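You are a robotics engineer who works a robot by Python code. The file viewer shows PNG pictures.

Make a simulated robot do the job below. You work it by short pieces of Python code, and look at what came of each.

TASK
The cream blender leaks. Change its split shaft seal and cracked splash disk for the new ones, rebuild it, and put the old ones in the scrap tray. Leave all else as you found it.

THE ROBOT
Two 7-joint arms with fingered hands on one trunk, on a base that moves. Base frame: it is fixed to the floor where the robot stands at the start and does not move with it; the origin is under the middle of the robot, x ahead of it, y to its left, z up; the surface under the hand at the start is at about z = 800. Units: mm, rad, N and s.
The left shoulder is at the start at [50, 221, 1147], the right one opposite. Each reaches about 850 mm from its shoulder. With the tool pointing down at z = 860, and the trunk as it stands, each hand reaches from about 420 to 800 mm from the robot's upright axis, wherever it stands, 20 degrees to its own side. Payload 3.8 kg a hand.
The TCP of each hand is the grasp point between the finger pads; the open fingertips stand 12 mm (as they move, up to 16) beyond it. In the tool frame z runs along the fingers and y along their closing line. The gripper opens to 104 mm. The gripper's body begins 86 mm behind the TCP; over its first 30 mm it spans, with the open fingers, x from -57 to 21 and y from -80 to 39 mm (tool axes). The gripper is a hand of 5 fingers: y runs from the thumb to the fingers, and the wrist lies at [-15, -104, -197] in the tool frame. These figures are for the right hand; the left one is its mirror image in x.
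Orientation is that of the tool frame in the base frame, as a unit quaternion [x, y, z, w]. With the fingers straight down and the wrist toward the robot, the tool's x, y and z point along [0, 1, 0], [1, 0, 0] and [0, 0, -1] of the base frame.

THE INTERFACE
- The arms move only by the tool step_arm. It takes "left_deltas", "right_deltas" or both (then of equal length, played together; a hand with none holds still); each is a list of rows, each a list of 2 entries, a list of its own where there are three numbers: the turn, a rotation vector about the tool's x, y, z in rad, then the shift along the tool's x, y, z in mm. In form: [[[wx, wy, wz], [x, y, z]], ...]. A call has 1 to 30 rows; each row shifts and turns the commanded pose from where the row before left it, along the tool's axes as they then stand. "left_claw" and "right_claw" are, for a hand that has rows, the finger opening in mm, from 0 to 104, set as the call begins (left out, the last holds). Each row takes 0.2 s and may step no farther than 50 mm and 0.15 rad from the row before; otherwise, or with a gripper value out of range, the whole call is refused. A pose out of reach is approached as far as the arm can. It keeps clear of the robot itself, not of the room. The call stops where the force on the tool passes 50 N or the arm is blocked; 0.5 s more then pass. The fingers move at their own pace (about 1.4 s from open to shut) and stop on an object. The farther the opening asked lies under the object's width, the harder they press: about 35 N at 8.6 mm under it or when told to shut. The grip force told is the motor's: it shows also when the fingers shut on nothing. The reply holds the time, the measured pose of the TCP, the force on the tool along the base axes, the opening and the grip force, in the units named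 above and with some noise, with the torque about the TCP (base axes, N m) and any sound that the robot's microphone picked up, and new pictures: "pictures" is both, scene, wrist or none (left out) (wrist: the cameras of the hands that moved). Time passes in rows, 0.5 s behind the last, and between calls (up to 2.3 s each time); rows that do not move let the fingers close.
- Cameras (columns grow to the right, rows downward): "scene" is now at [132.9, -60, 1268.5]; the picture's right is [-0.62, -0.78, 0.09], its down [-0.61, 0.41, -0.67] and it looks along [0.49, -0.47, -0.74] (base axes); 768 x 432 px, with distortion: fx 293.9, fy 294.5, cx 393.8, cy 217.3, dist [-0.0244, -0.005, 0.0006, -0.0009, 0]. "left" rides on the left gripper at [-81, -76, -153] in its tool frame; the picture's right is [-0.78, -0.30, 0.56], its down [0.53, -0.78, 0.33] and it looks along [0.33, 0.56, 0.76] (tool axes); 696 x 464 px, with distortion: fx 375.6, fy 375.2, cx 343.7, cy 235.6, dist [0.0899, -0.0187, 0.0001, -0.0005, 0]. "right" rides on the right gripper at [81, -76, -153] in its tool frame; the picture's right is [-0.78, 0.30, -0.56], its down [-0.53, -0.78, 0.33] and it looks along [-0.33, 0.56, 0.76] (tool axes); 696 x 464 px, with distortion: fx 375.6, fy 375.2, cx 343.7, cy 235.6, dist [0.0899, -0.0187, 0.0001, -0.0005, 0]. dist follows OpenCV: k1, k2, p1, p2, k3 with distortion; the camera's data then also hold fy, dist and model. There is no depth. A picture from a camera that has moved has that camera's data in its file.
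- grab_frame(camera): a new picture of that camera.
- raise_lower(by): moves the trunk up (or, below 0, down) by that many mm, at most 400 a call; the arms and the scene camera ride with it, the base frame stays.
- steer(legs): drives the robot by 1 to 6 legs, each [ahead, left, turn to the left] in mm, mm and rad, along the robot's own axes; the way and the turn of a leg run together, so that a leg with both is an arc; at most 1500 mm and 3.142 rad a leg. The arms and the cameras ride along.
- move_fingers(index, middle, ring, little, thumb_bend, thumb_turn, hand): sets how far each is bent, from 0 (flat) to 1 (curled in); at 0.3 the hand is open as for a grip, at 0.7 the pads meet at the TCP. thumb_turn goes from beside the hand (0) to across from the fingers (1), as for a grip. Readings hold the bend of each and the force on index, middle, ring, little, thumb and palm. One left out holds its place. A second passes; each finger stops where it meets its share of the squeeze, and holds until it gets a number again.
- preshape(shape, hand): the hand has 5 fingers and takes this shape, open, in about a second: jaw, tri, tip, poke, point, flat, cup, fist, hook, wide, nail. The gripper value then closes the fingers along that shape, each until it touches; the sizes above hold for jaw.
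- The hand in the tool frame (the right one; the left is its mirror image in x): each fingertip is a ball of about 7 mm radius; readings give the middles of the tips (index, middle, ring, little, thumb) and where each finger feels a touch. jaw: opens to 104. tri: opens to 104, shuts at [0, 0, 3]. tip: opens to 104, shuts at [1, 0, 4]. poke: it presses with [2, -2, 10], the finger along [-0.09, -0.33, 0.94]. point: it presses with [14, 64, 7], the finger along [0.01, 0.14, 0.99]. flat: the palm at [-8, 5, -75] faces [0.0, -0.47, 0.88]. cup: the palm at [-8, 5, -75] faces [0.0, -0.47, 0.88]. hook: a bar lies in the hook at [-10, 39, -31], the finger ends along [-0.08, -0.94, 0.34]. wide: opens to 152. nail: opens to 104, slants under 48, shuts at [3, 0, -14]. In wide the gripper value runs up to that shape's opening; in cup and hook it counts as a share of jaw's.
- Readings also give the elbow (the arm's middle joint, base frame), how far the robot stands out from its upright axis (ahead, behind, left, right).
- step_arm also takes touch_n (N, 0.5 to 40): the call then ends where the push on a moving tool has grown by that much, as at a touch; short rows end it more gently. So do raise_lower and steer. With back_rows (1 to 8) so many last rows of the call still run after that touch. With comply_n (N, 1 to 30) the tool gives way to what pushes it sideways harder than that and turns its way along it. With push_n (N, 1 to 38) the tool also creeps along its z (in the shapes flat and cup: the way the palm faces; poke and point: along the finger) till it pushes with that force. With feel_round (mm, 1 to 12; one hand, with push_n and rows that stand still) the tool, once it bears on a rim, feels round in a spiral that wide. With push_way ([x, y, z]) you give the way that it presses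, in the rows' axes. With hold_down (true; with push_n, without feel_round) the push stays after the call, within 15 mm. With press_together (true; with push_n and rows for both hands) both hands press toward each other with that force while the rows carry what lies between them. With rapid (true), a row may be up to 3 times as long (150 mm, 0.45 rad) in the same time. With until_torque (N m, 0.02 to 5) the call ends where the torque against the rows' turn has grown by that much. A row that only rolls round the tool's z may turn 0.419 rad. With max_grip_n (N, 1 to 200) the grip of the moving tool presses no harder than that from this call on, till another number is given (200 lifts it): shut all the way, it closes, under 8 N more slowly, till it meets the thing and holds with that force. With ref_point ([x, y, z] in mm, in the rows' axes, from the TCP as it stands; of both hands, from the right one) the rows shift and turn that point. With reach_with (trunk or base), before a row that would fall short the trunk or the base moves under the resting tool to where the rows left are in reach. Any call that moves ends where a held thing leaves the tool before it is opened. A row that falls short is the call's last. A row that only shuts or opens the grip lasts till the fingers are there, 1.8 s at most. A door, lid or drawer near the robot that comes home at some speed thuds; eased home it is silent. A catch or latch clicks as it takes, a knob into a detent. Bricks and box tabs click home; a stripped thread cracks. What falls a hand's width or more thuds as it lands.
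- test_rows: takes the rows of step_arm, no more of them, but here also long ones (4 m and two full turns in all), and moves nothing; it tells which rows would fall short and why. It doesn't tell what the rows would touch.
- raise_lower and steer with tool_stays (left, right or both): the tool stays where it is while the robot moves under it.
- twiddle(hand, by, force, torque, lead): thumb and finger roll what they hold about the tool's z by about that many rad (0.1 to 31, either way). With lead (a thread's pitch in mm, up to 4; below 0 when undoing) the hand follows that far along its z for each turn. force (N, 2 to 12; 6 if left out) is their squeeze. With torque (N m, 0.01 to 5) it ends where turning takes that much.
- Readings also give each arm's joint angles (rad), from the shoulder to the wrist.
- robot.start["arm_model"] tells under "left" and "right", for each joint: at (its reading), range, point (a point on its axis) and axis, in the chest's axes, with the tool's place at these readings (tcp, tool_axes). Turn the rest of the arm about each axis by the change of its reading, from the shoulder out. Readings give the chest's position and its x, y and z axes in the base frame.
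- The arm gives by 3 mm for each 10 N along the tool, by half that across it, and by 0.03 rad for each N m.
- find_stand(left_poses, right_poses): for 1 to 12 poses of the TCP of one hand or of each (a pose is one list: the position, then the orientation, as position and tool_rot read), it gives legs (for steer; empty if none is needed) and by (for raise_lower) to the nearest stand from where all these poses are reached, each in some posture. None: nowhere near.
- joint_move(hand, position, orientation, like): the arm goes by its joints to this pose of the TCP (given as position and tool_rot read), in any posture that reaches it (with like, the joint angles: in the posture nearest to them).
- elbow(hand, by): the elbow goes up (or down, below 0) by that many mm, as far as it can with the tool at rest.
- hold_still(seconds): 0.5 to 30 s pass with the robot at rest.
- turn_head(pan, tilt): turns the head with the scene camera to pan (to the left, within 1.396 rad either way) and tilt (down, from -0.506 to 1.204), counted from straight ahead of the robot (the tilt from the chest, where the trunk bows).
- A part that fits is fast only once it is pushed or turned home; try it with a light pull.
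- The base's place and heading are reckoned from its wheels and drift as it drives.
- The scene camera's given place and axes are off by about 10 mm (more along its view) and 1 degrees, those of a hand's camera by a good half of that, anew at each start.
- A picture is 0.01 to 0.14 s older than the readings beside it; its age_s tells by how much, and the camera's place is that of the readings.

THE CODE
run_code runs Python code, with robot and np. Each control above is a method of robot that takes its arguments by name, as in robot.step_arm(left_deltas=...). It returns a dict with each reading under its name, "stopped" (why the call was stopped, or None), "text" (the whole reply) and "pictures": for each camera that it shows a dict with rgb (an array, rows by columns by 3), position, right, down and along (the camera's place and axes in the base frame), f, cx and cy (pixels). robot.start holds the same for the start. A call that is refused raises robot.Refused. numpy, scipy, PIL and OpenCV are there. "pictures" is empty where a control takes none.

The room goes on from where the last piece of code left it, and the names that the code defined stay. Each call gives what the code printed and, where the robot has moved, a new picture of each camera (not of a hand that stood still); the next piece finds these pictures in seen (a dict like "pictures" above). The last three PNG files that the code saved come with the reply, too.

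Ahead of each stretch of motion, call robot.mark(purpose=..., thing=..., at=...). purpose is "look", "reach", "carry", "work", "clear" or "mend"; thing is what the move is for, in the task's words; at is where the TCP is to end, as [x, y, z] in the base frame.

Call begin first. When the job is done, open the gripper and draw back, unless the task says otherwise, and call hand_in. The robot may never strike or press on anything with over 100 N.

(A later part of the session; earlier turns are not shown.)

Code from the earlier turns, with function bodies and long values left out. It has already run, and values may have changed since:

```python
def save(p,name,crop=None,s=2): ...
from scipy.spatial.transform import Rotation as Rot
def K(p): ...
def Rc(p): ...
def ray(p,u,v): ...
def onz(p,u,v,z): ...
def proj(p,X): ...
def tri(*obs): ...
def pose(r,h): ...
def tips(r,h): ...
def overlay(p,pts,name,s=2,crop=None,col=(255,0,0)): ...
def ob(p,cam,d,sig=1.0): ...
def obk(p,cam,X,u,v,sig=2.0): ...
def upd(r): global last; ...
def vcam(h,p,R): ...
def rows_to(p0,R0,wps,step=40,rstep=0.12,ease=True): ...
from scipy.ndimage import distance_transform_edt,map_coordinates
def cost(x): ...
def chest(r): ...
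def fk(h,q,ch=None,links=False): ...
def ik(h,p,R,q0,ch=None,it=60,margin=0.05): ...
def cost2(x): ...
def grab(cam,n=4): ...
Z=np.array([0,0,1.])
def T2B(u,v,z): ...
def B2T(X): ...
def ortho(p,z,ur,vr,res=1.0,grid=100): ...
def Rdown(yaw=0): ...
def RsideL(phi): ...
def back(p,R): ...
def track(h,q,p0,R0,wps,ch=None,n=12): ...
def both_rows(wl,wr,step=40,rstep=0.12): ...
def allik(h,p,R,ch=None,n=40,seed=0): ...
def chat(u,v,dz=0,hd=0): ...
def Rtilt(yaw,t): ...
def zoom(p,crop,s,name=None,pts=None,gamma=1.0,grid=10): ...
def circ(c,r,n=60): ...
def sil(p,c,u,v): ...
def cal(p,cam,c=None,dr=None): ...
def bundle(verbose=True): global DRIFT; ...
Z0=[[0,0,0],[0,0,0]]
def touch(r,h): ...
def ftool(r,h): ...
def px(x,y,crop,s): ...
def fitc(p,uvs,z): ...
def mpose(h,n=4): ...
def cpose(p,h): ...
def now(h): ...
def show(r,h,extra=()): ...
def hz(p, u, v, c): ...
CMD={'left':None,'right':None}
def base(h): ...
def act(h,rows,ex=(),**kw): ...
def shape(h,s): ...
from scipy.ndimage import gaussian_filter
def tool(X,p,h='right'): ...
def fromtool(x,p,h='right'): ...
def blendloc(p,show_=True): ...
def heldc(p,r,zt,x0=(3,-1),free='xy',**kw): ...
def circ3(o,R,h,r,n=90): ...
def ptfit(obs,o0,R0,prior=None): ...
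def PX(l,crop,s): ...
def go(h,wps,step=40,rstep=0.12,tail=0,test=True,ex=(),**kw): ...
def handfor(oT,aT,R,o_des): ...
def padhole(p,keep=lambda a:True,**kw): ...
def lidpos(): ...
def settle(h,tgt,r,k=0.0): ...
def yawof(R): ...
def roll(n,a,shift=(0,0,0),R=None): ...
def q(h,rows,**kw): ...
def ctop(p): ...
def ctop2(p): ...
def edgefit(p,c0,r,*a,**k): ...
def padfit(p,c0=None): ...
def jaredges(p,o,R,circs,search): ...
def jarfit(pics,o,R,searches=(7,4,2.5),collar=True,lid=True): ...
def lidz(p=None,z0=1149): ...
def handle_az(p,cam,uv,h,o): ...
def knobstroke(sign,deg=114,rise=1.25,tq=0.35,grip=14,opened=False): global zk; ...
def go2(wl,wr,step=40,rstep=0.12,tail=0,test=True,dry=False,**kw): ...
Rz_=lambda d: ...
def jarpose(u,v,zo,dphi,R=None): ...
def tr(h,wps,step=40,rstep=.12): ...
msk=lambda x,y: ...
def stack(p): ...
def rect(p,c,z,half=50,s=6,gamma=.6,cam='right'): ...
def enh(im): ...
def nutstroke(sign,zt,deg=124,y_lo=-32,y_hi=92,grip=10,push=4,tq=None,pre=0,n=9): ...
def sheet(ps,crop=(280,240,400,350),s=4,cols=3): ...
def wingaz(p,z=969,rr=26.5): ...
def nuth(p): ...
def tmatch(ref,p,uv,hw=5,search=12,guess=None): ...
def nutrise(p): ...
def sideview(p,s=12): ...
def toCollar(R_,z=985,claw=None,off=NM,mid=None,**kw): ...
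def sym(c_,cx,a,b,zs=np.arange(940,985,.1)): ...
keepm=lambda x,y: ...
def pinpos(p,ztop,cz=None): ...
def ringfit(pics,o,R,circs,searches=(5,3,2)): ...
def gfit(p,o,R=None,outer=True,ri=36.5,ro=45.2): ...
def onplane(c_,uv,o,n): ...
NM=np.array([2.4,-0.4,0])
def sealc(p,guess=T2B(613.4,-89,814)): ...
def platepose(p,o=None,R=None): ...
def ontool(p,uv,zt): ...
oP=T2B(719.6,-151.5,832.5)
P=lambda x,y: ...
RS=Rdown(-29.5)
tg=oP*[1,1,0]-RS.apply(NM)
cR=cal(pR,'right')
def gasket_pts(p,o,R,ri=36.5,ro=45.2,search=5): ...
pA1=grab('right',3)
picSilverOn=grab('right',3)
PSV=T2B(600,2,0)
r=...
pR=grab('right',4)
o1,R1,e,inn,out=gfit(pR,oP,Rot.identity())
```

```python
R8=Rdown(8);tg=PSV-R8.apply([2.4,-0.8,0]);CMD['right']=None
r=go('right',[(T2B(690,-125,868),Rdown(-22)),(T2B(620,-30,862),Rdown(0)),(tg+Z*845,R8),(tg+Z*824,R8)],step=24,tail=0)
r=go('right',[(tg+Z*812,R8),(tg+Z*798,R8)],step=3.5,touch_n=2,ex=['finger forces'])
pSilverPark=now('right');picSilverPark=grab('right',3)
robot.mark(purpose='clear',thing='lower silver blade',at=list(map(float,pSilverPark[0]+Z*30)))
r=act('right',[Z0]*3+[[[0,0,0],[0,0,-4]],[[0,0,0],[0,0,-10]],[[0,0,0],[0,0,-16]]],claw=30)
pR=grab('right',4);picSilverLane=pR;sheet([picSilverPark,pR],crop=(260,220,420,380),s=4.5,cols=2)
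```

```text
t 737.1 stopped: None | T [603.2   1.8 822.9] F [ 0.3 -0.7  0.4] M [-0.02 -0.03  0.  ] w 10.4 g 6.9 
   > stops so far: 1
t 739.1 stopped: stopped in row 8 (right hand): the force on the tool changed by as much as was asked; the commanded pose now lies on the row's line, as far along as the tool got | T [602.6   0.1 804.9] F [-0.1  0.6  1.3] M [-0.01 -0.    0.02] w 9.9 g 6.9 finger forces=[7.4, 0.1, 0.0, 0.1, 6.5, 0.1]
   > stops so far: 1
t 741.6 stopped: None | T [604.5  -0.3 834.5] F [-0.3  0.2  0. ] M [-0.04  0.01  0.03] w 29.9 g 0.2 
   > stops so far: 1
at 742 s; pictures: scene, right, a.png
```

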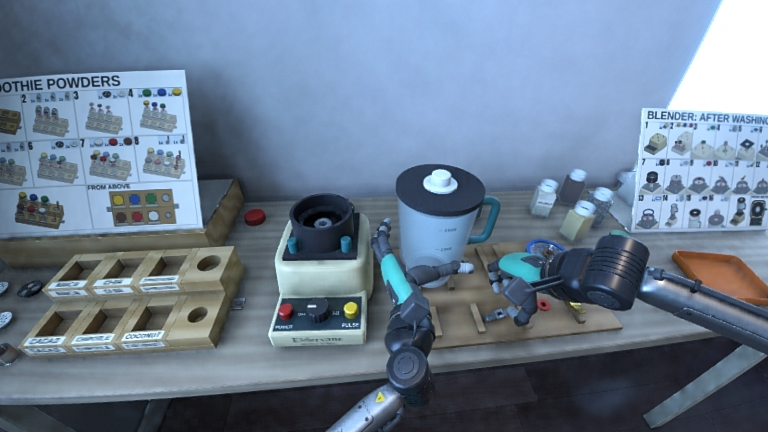

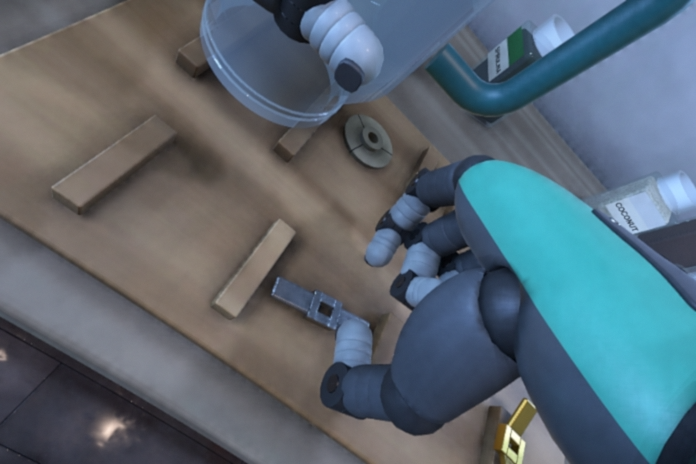

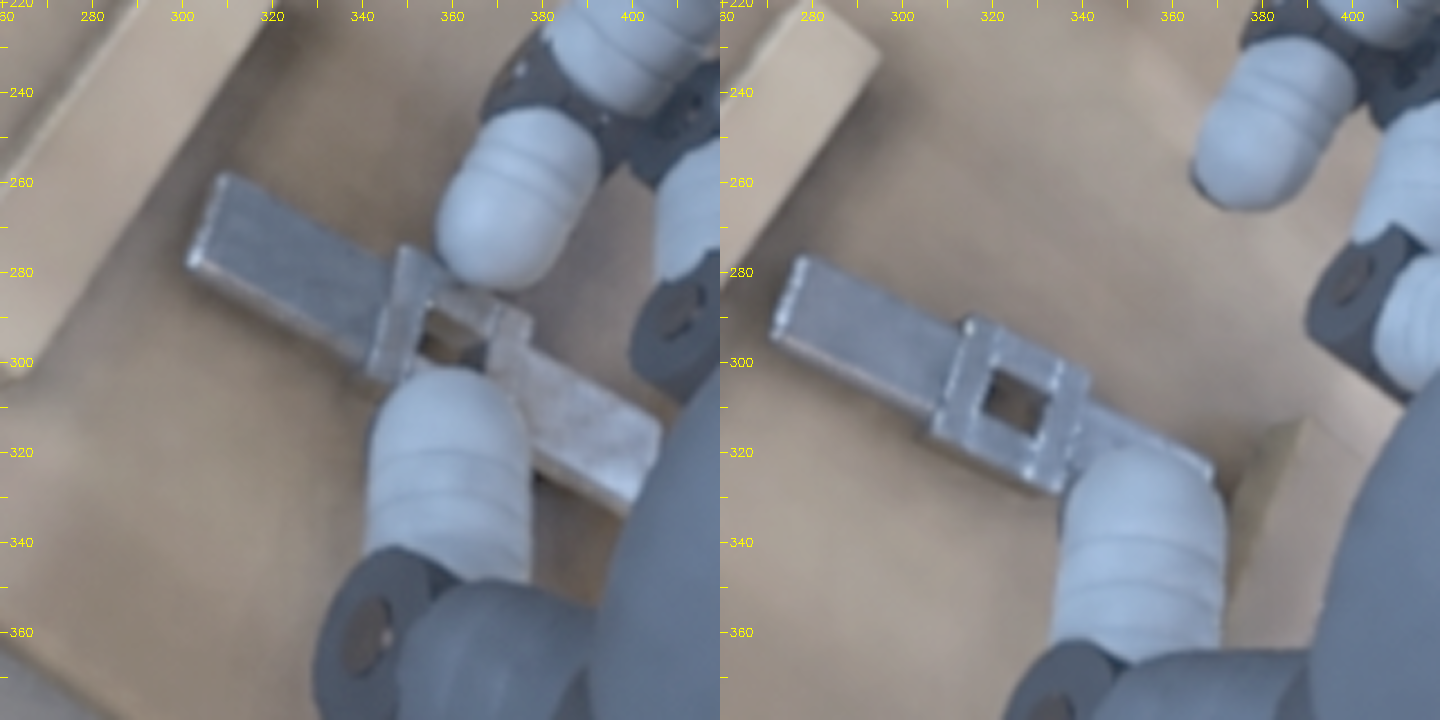

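```python
oP=T2B(718.2,-151.2,833.8);RQ=Rdown(-10);tg=oP*[1,1,0]-RQ.apply(NM)
robot.mark(purpose='reach',thing='old split shaft seal',at=list(map(float,tg+Z*826)))
CMD['right']=None
r=go('right',[(T2B(618,-25,858),Rdown(5)),(T2B(695,-120,866),Rdown(-6)),(tg+Z*858,RQ),(tg+Z*843,RQ)],step=24,tail=1,claw=30,ex=['fingertips'])
pR=grab('right',5);cR=cal(pR,'right')
o1,R1,e,inn,out=gfit(pR,oP,Rot.identity());print(B2T(o1).round(1),B2T(R1.apply(Z)).round(3),round(e,2),len(inn),len(out),tool(o1,pR).round(1))
c,rr,e,n=edgefit(cR,o1+Z*2,11.35,'xy',search=3,n=72,keep=lambda a:True,mask=lambda x,y:x>336 and y>310);print('seal top',B2T(c).round(1),e,n,tool(c,pR).round(1))
zoom(cR,(290,255,390,345),10,'a.png',gamma=.55,pts=np.r_[circ(o1+Z*2,11.35,40),circ(o1+Z*20.5,2.5,12)])
```

```text
t 744.3 stopped: None | T [ 717.9 -152.7  840.7] F [-0.4  0.   0. ] M [-0.   -0.04  0.02] w 29.9 g 0.0 fingertips=[[1.9, 22.1, -13.2], [-7.6, -4.5, -47.3], [-24.8, -7.0, -54.8], [-35.7, -9.5, -61.6], [1.9, -23.9, -15.0]]
   > stops so far: 1
[ 718.  -151.5  832.7] [-0. -0.  1.] 0.81 55 55 [ 1.2 -0.1  8. ]
seal top [ 717.9 -151.3  834.7] 0.26119758432781337 41 [ 1.4 -0.3  6. ]
at 744 s; pictures: scene, right, a.png
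```

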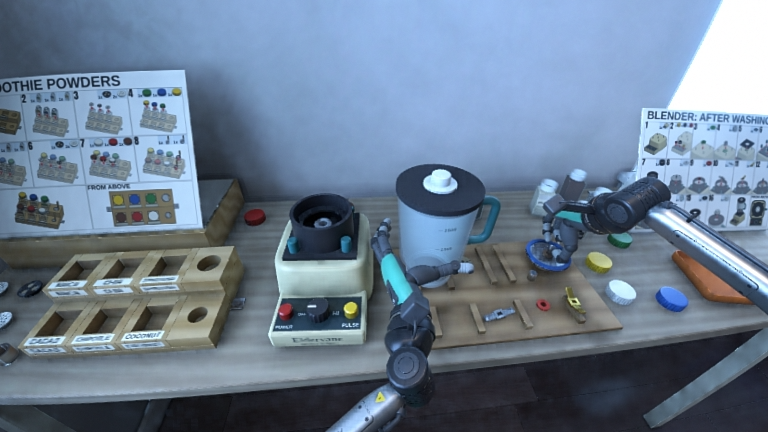

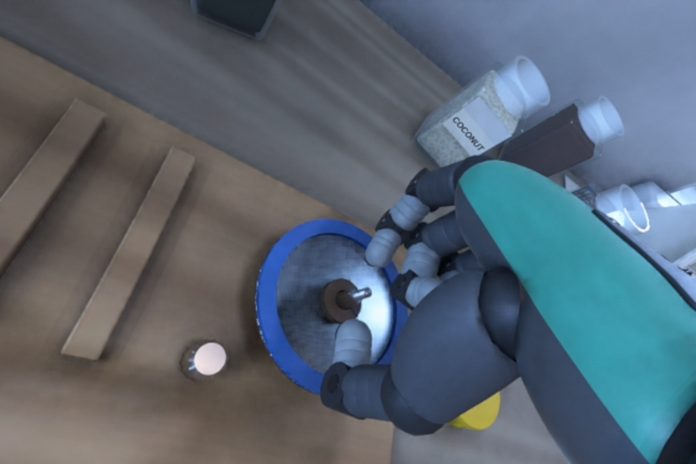

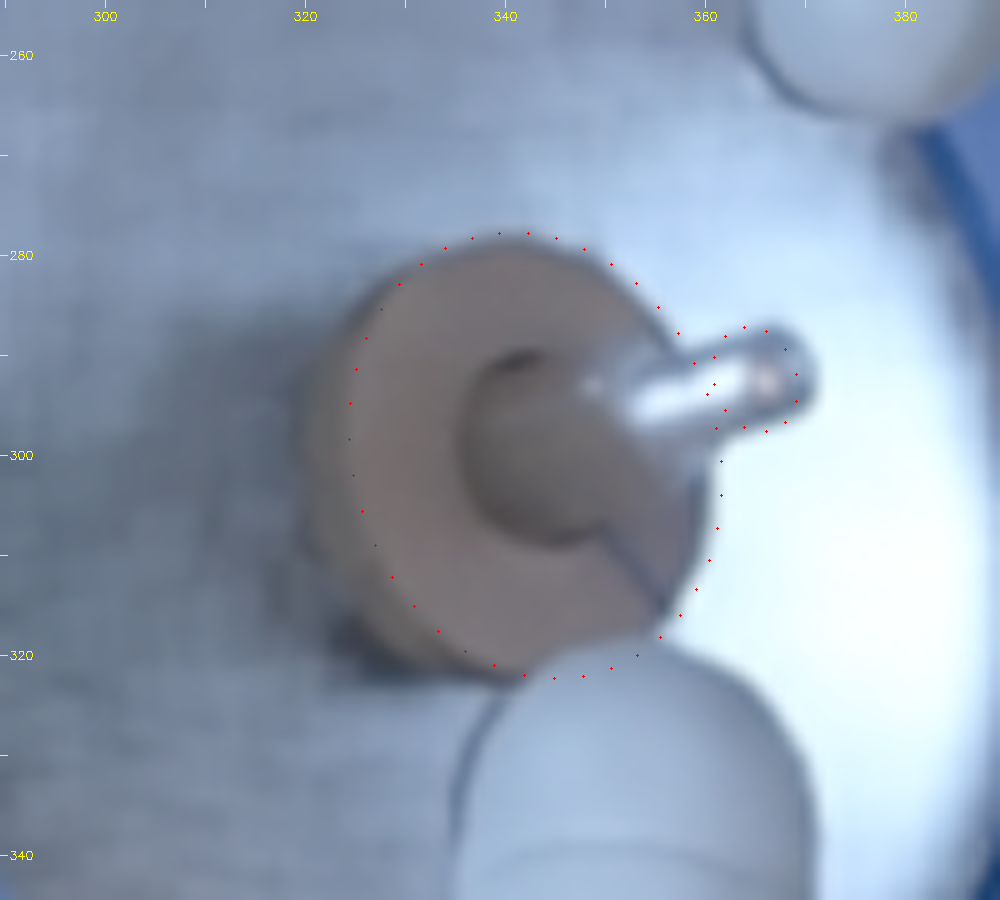

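```python
picOld0=pR
r=act('right',[[[0,0,0],[0,0.1,4]]]*2+[[[0,0,0],[0,0,2.5]]]*3+[Z0],touch_n=1.5,ex=['finger forces'])
pA1=grab('right',3);o1,R1,e,inn,out=gfit(pA1,oP,Rot.identity());print('gasket in tool',tool(o1,pA1).round(1),B2T(R1.apply(Z)).round(3),touch(r,'right'))
r=act('right',[Z0]*4,claw=0,max_grip_n=7,ex=['finger forces']);print(touch(r,'right'))
picOldOn=grab('right',3);pOldOn=now('right')
POS=T2B(598,-186,0)
robot.mark(purpose='carry',thing='old split shaft seal',at=list(map(float,POS+Z*805)))
r=act('right',[[[0,0,0],[0,0,-2]]]*4+[Z0],ex=['finger forces']);print(touch(r,'right'))
pR=grab('right',3);o1,R1,e,inn,out=gfit(pR,oP,Rot.identity());print(B2T(o1).round(1),B2T(R1.apply(Z)).round(3))
sheet([pA1,picOldOn,pR],crop=(300,240,410,360),s=4.4,cols=3)
```

```text
t 745.6 stopped: None | T [ 717.1 -153.1  826.3] F [-0.   0.5  0.4] M [-0.03  0.03  0.  ] w 29.9 g 0.1 finger forces=[0.0, 0.1, 0.0, 0.1, 0.0, 0.1]
   > stops so far: 1
gasket in tool [ 1.3  1.2 -4.5] [-0.02 -0.01  1.  ] []
t 747.9 stopped: None | T [ 717.  -153.4  826.3] F [-0.2 -0.7  1. ] M [0.01 0.02 0.01] w 10.9 g 0.0 finger forces=[0.0, 0.0, 0.0, 0.1, 0.3, 0.0]
   > stops so far: 1
[]
t 749.5 stopped: None | T [ 718.7 -152.7  832.9] F [-0.2 -0.1 -1.2] M [-0.   -0.01  0.05] w 3.7 g 6.8 finger forces=[4.1, 0.0, 0.0, 0.0, 4.1, 0.0]
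   > stops so far: 1
['right_touch: [[0.2, 2.6, -9.5], -, -, -, [-0.1, -2.4, -13.3]]']
[ 717.8 -151.3  833.2] [ 0.02 -0.03  1.  ]
at 750 s; pictures: scene, right, a.png
```

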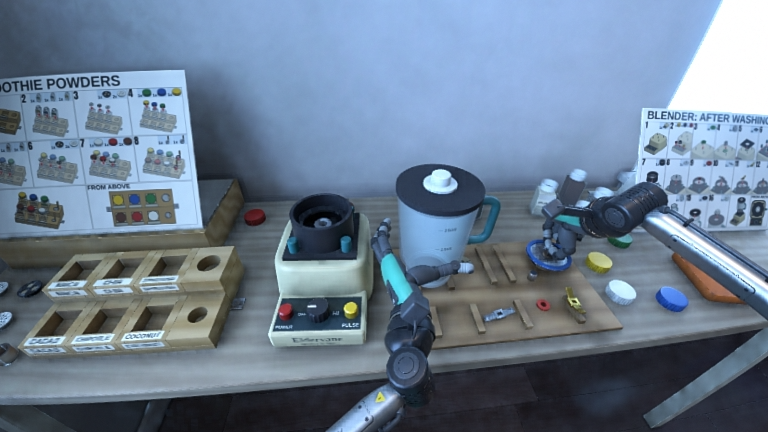

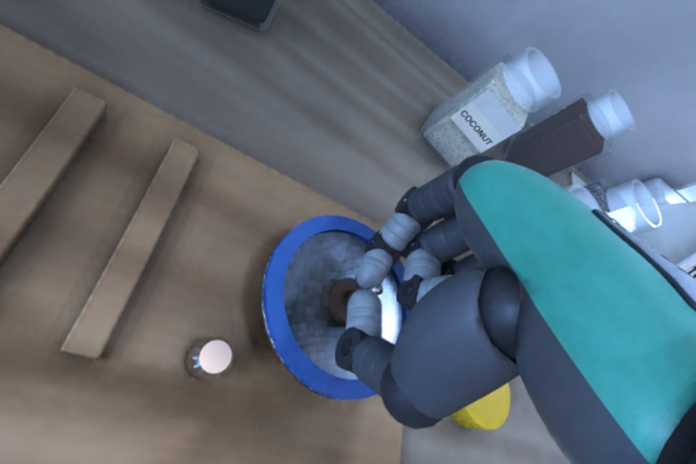

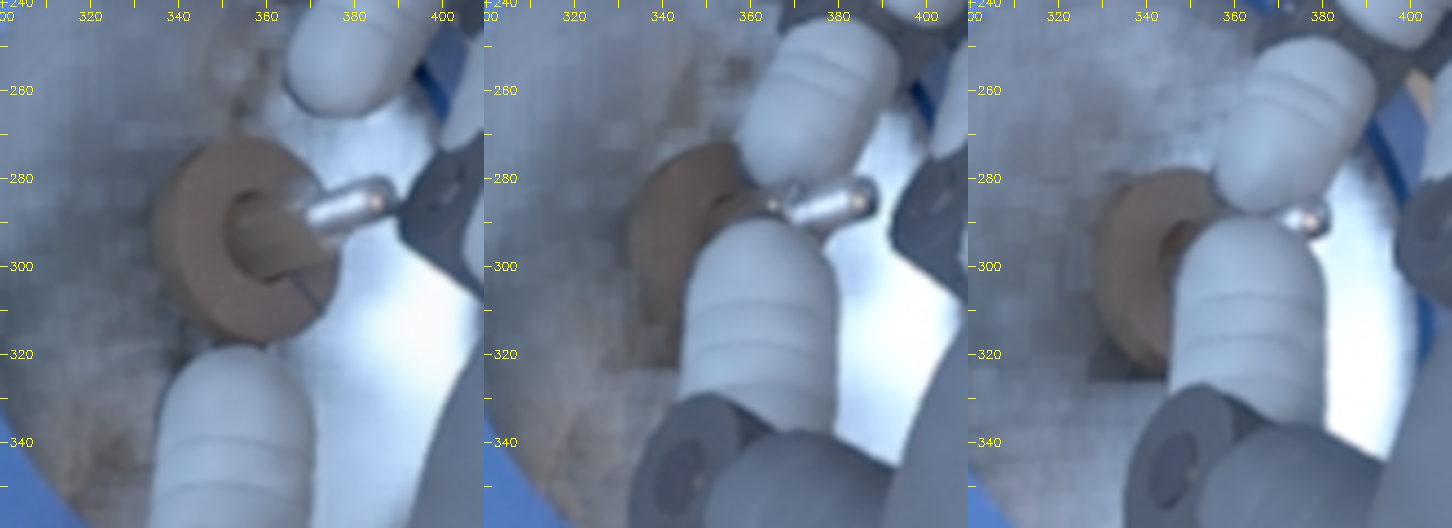

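```python
robot.mark(purpose='mend',thing='old split shaft seal',at=list(map(float,tg+Z*823)))
r=act('right',[Z0]*4,claw=30)
r=act('right',[[[0,0,0],[0,0.2,3]]]*2+[[[0,0,0],[0,0,1.5]]]*4+[Z0],touch_n=1.5,ex=['finger forces'])
pA1=grab('right',3);o1,R1,e,inn,out=gfit(pA1,oP,Rot.identity());print('gasket in tool',tool(o1,pA1).round(1),B2T(R1.apply(Z)).round(3),touch(r,'right'))
cR=cal(pA1,'right');zoom(cR,(300,240,410,360),8,'a.png',gamma=.6,pts=circ(o1+Z*2,11.35,40))
```

```text
t 751.5 stopped: None | T [ 718.5 -152.6  833.2] F [-0.  -0.7  0.8] M [-0.03  0.01 -0.01] w 29.2 g 0.0 
   > stops so far: 1
t 753.1 stopped: None | T [ 717.5 -152.3  822.8] F [0.2 0.6 0.4] M [-0.02 -0.02 -0.01] w 29.2 g 0.1 finger forces=[0.1, 0.0, 0.0, 0.1, 0.0, 0.0]
   > stops so far: 1
gasket in tool [ 0.3  0.6 -7. ] [-0.02 -0.01  1.  ] []
at 753 s; pictures: scene, right, a.png
```

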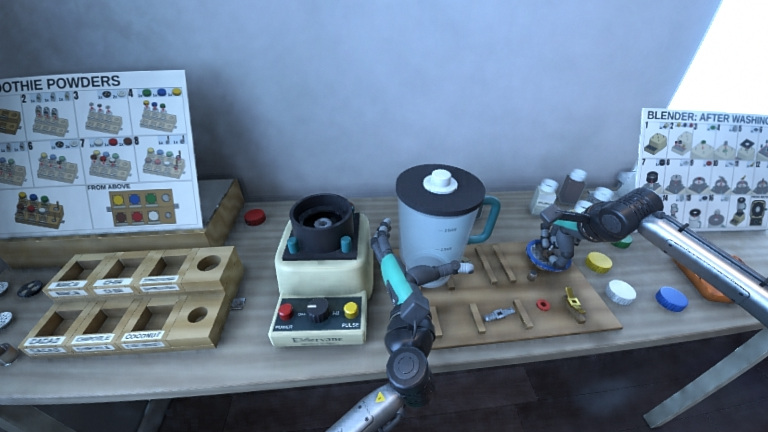

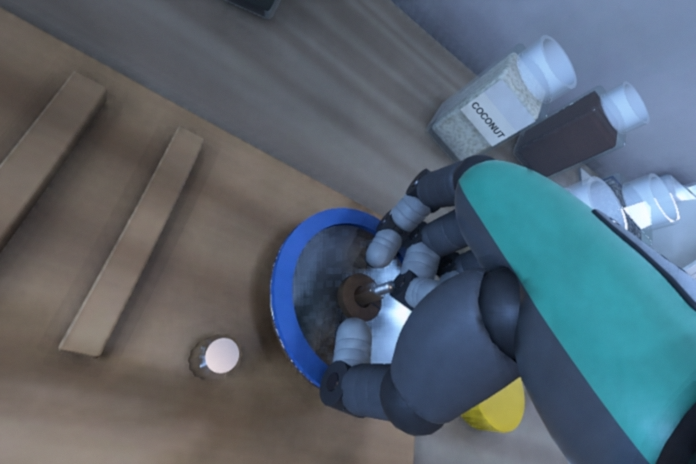

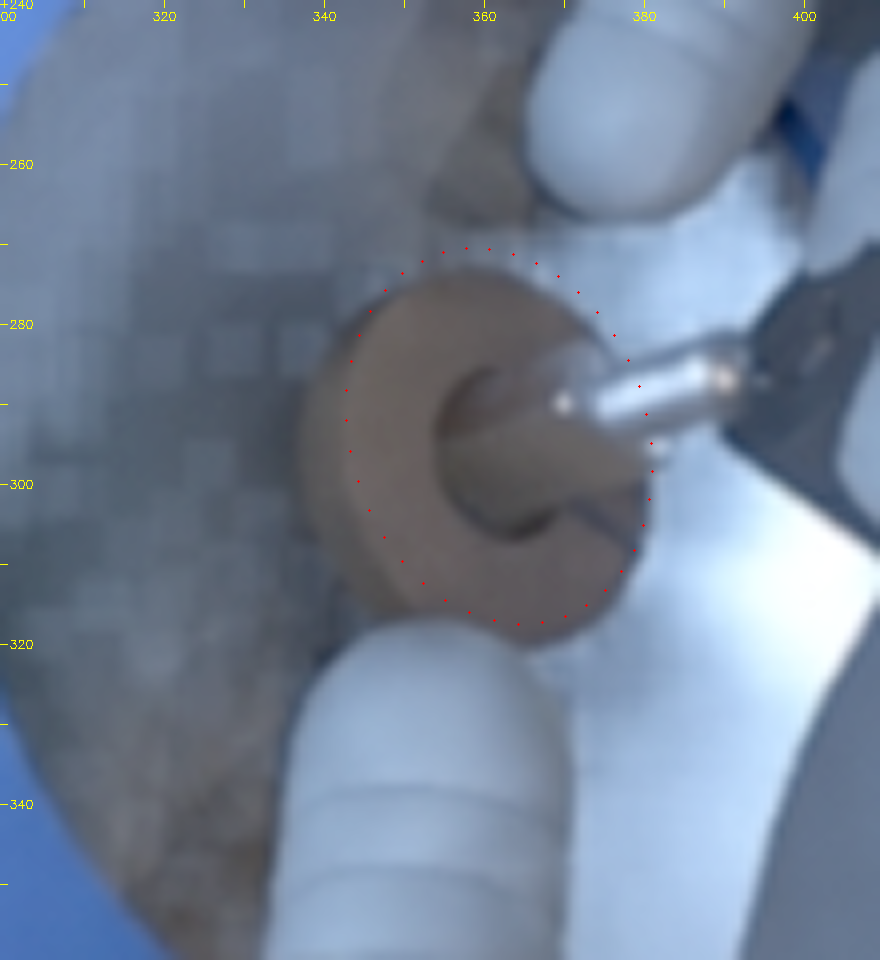

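```python
r=act('right',[[[0,0,0],[-0.2,0,0.8]]]*2+[Z0],touch_n=1.2,ex=['finger forces']);print(touch(r,'right'))
r=act('right',[Z0]*4,claw=0,max_grip_n=7,ex=['finger forces']);print(touch(r,'right'))
picOldOn=grab('right',3);pOldOn=now('right')
sheet([picOldOn],crop=(300,240,410,360),s=7,cols=1)
```

```text
t 754.3 stopped: stopped in row 3 (right hand): the force on the tool changed by as much as was asked; the commanded pose now lies on the row's line, as far along as the tool got | T [ 717.7 -152.7  822.6] F [-0.6 -0.1  0.6] M [0.01 0.05 0.03] w 30.3 g 0.2 finger forces=[0.0, 0.1, 0.1, 0.1, 0.9, 0.0]
   > stops so far: 1
['right_touch: [-, -, -, -, [0.3, -38.3, -9.8]]']
t 755.8 stopped: None | T [ 717.5 -152.2  823.7] F [-0.4  0.4  1.3] M [ 0.   -0.01 -0.04] w 16.8 g 3.4 finger forces=[4.5, 0.0, 0.0, 0.1, 4.9, 0.0]
   > stops so far: 1
['right_touch: [[0.7, 10.6, -8.9], -, -, -, [2.3, -12.9, -9.4]]']
at 756 s; pictures: scene, right, a.png
```

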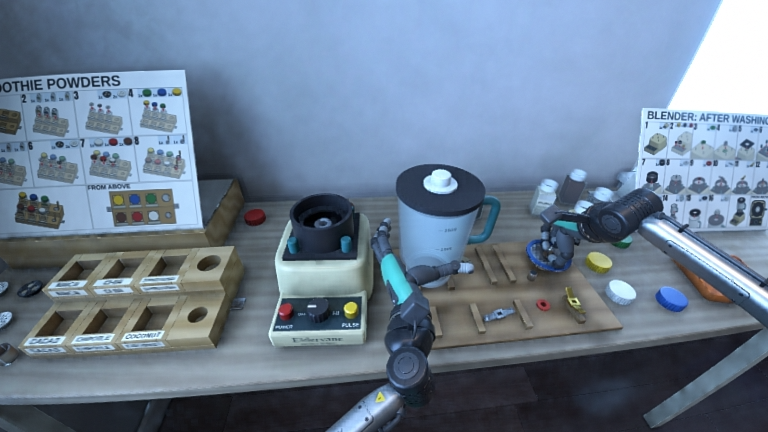

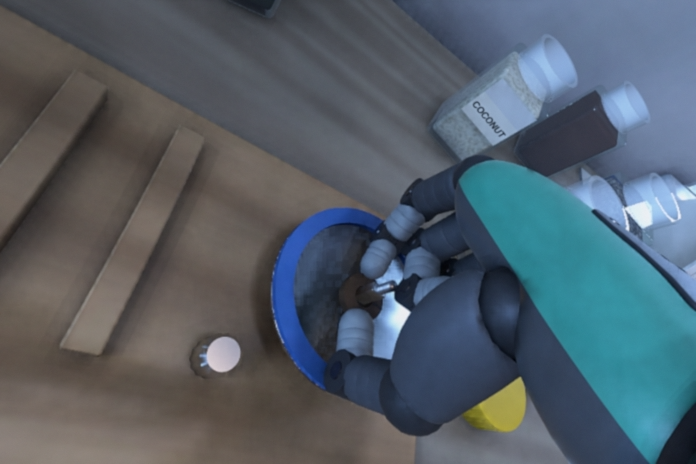

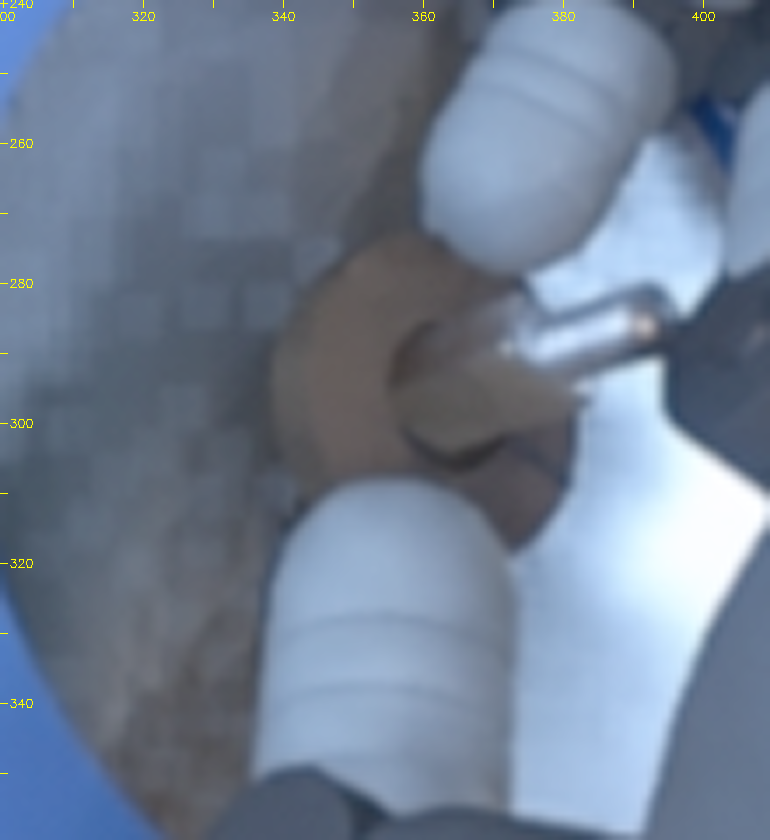

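```python
robot.mark(purpose='carry',thing='old split shaft seal',at=list(map(float,POS+Z*805)))
r=act('right',[Z0]+[[[0,0,0],[0,0,-2]]]*4+[[[0,0,0],[0,0,-3]]]*2,ex=['finger forces']);print(touch(r,'right'))
pR=grab('right',3);o1,R1,e,inn,out=gfit(pR,oP,Rot.identity());print(B2T(o1).round(1),B2T(R1.apply(Z)).round(3))
sheet([picOldOn,pR],crop=(290,240,410,360),s=6,cols=2)
```

```text
t 757.7 stopped: None | T [ 716.6 -153.5  837.3] F [ 0.1 -0.6 -1.2] M [ 0.   -0.01 -0.01] w 17.6 g 3.0 finger forces=[3.5, 0.1, 0.0, 0.0, 3.2, 0.1]
   > stops so far: 1
['right_touch: [[1.2, 10.9, -8.8], -, -, -, [1.6, -12.2, -9.9]]']
[ 715.6 -151.6  834.8] [-0.   -0.01  1.  ]
at 758 s; pictures: scene, right, a.png
```

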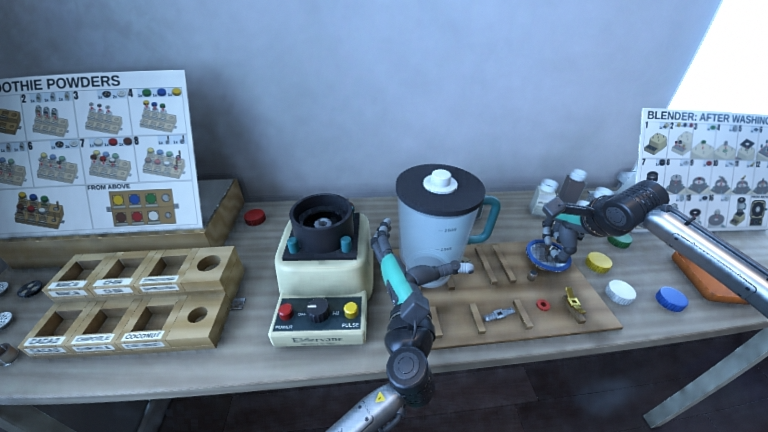

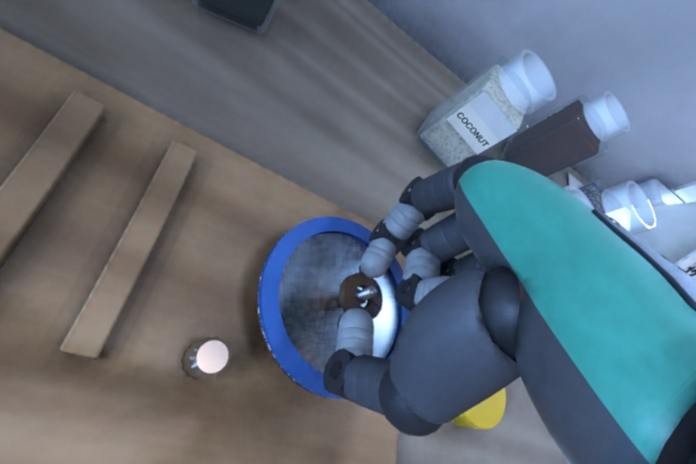

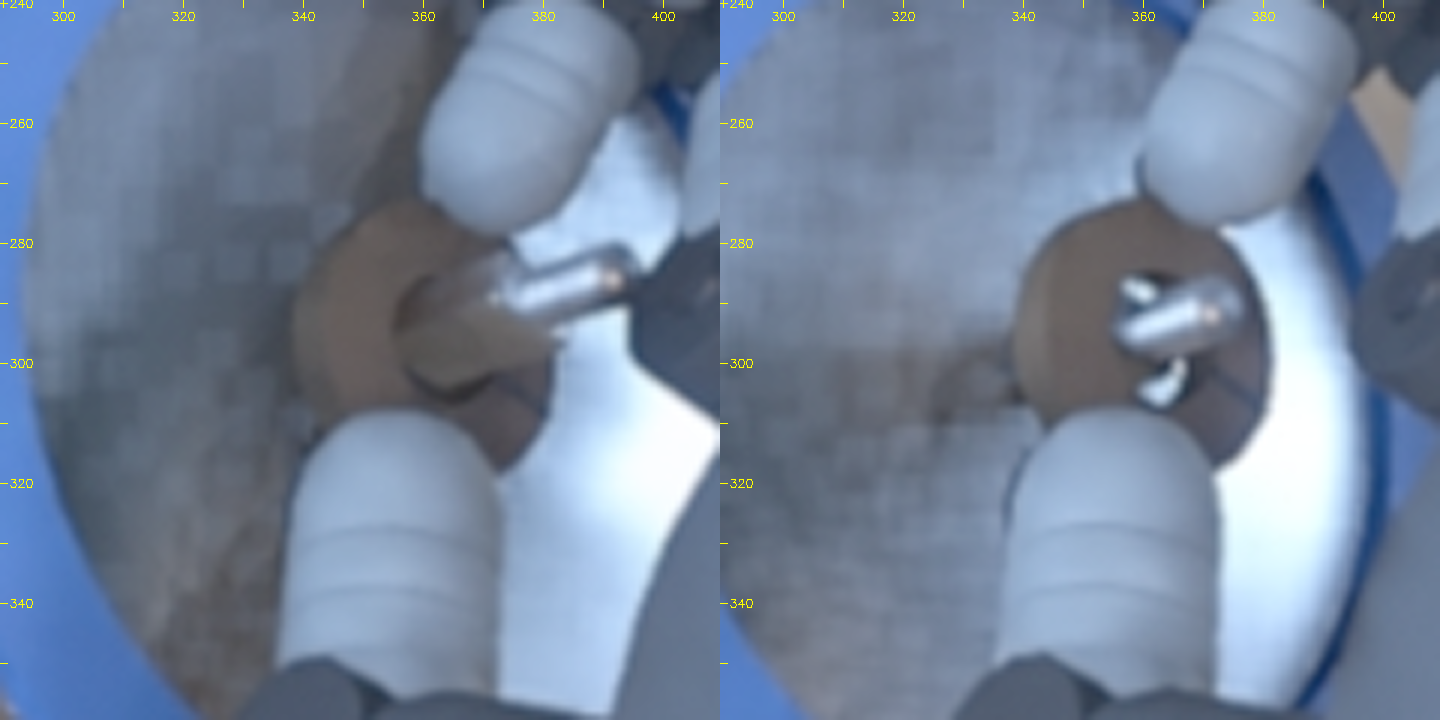

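```python
R0_=Rdown(0);tg=POS-R0_.apply([1,-0.8,0]);CMD['right']=None;p,R=now('right')
r=go('right',[(p+Z*8,R),(p+Z*22,R),(T2B(670,-178,862),Rdown(-5)),(T2B(612,-187,850),R0_),(tg+Z*836,R0_),(tg+Z*820,R0_)],step=20,tail=0,ex=['finger forces'])
r=go('right',[(tg+Z*810,R0_),(tg+Z*797,R0_)],step=3.4,touch_n=2,ex=['finger forces']);print(touch(r,'right'))
pOldPark=now('right');picOldPark=grab('right',3)
robot.mark(purpose='clear',thing='old split shaft seal',at=list(map(float,pOldPark[0]+Z*40)))
r=act('right',[Z0]*3+[[[0,0,0],[0,0,-4]],[[0,0,0],[0,0,-12]],[[0,0,0],[0,0,-22]]],claw=31)
pR=grab('right',4);picOldLane=pR;sheet([picOldPark,pR],crop=(260,220,420,380),s=4.5,cols=2)
s=sealc(pR);print('new seal',B2T(s[0]).round(1),s[1:])
```

```text
t 760.3 stopped: None | T [ 598.2 -186.6  821.4] F [ 0.2 -0.2 -0.2] M [-0.    0.01  0.02] w 18.0 g 3.1 finger forces=[3.8, 0.0, 0.0, 0.1, 3.6, 0.0]
   > stops so far: 1
t 762.4 stopped: stopped in row 7 (right hand): the force on the tool changed by as much as was asked; the commanded pose now lies on the row's line, as far along as the tool got | T [ 599.6 -185.3  801.4] F [-0.3  0.2  1.4] M [0.02 0.02 0.02] w 18.5 g 4.2 finger forces=[5.1, 0.1, 0.1, 0.1, 5.5, 0.0]
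   > stops so far: 1
['right_touch: [[0.5, 10.2, -7.7], -, -, -, [0.6, -13.0, -9.6]]']
t 764.9 stopped: None | T [ 599.6 -187.   838.8] F [-0.   0.5  0.2] M [ 0.03  0.03 -0.03] w 30.9 g 0.1 
   > stops so far: 1
new seal [611.4 -88.6 814. ] (0.12340776128680024, 88)
at 765 s; pictures: scene, right, a.png
```

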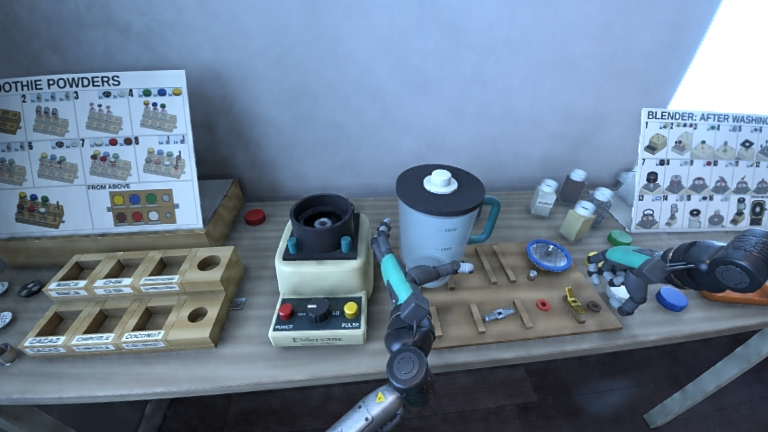

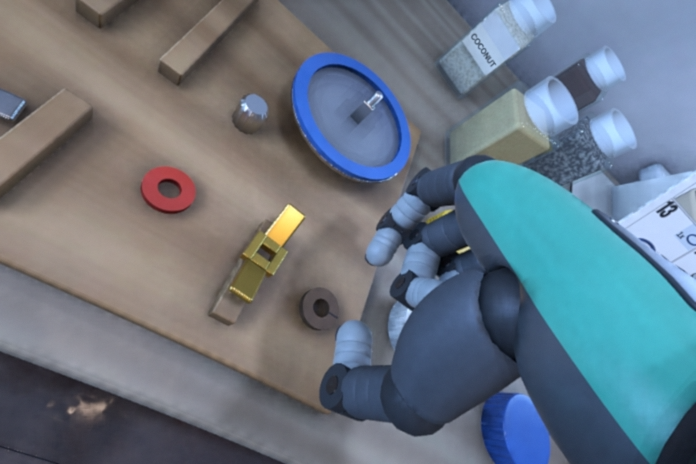

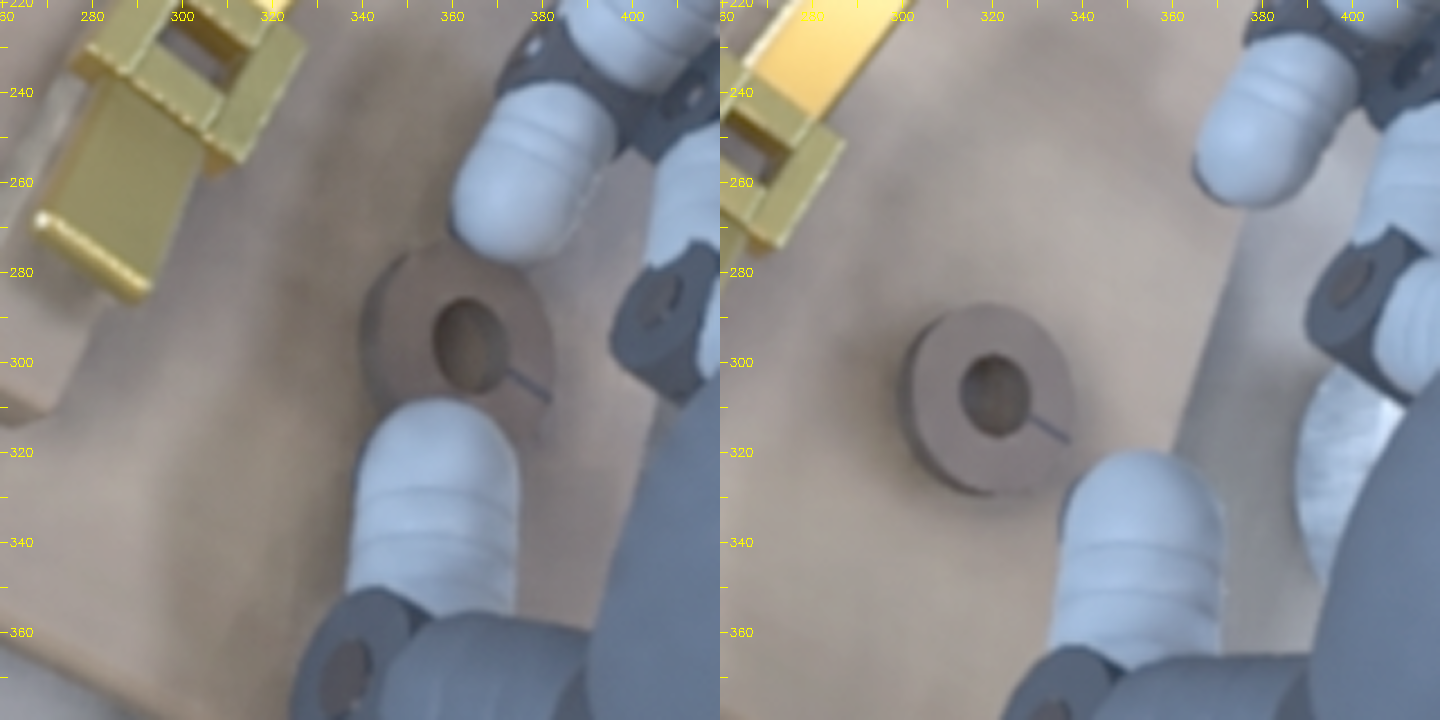

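```python
NS=T2B(612,-88.8,0);R15=Rdown(15);NM=np.array([1.6,-0.9,0]);tg=NS-R15.apply(NM)
robot.mark(purpose='reach',thing='new shaft seal',at=list(map(float,tg+Z*801.5)))
CMD['right']=None
r=go('right',[(T2B(604,-160,850),Rdown(4)),(T2B(611,-105,846),Rdown(13)),(tg+Z*830,R15),(tg+Z*815,R15)],step=18,tail=1,claw=31)
pR=grab('right',4);cR=cal(pR,'right')
for z in (811,812.5,814):
    c,rr,e,n=edgefit(cR,NS+Z*z,5.1,'xy',search=5,n=60);c,rr,e,n=edgefit(cR,c,5.1,'xy',search=2,n=60);c2=edgefit(cR,c,11.35,'r',search=2,n=90,keep=lambda a:a<60 or a>200)
    print(z,B2T(c).round(1),tool(c,pR).round(1),round(e,2),n,round(c2[1],2))
zoom(cR,(290,255,390,345),9,'a.png',gamma=.6,pts=np.r_[circ(c,11.35,40),circ(c,5.1,20)])
```

```text
t 767.2 stopped: None | T [610.7 -90.8 814.5] F [ 0.8  1.3 -0.2] M [ 0.03 -0.02 -0.02] w 30.9 g 0.0 
   > stops so far: 1
811 [611.1 -90.6 811. ] [0.2 0.4 3.5] 0.15 60 11.48
812.5 [610.2 -90.  812.5] [ 0.9 -0.3  2. ] 0.18 57 11.37
814 [609.3 -89.4 814. ] [ 1.7 -1.   0.5] 0.24 51 11.26
at 767 s; pictures: scene, right, a.png
```

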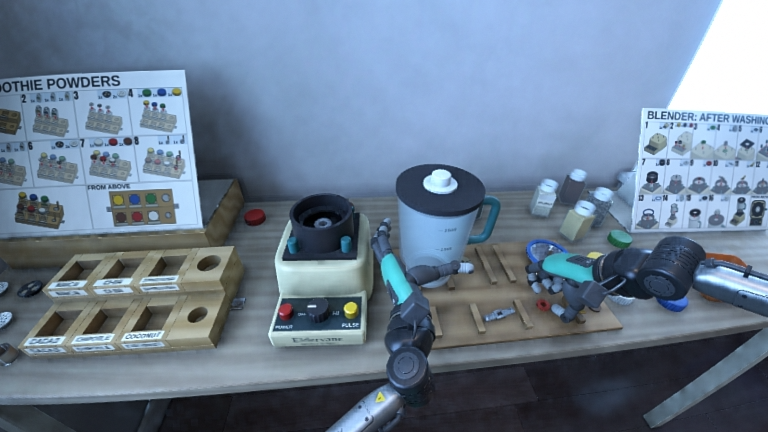

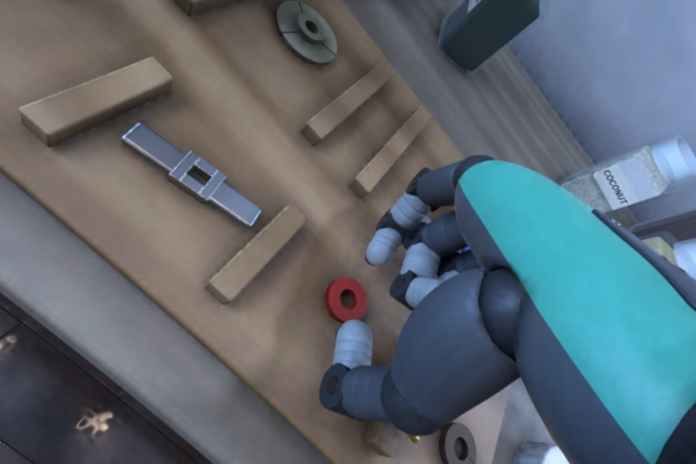

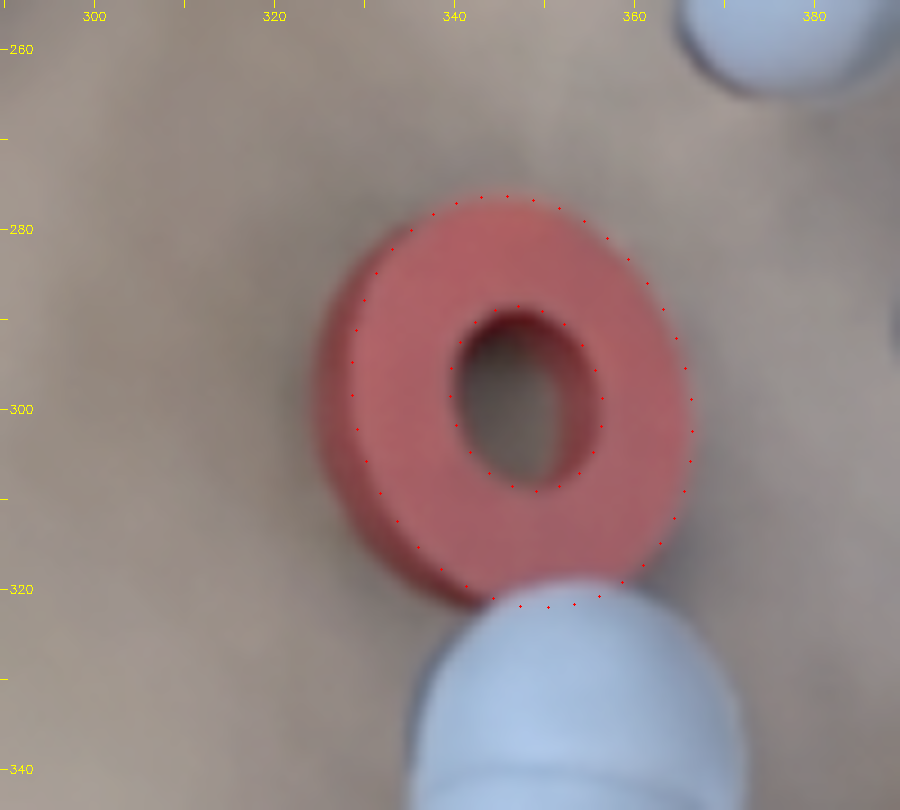

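```python
r=act('right',[[[0,0,0],[0,0.1,4]]]*2+[[[0,0,0],[0,0,2]]]*5,touch_n=1.5,ex=['finger forces']);print(touch(r,'right'))
r=act('right',[Z0]*5,claw=0,max_grip_n=7,push_n=2,ex=['finger forces']);print(touch(r,'right'))
pA1=grab('right',2)
robot.mark(purpose='carry',thing='new shaft seal',at=list(map(float,oP*[1,1,0]+Z*823)))
r=act('right',[[[0,0,0],[0,0,-4]],[[0,0,0],[0,0,-8]],[[0,0,0],[0,0,-10]]],ex=['finger forces']);print(touch(r,'right'))
pR=grab('right',4);sheet([pA1,pR],crop=(315,250,405,335),s=8,cols=2)
```

```text
t 769.2 stopped: stopped in row 7 (right hand): the force on the tool changed by as much as was asked; the commanded pose now lies on the row's line, as far along as the tool got | T [615.4 -90.8 800.1] F [0.6 0.1 0.6] M [ 0.   -0.01  0.02] w 31.2 g 0.0 finger forces=[1.1, 0.0, 0.0, 0.0, 0.0, 0.0]
   > stops so far: 1
['right_touch: [[5.2, 18.1, -7.4], -, -, -, -]']
t 771.3 stopped: None | T [612.7 -89.7 801.4] F [ 0.1 -0.2  3. ] M [-0.03  0.01  0.  ] w 16.4 g 7.2 finger forces=[8.3, 0.0, 0.0, 0.0, 8.3, 0.0]
   > stops so far: 1
['right_touch: [[-0.1, 10.6, -8.5], -, -, -, [3.6, -10.4, -10.8]]']
t 772.4 stopped: None | T [613.7 -90.7 824.7] F [-0.5  0.3 -0.4] M [ 0.03 -0.04 -0.02] w 15.8 g 7.2 finger forces=[7.1, 0.0, 0.1, 0.1, 6.4, 0.1]
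   > stops so far: 1
['right_touch: [[-0.9, 10.2, -7.9], -, -, -, [2.4, -11.2, -10.0]]']
at 772 s; pictures: scene, right, a.png
```

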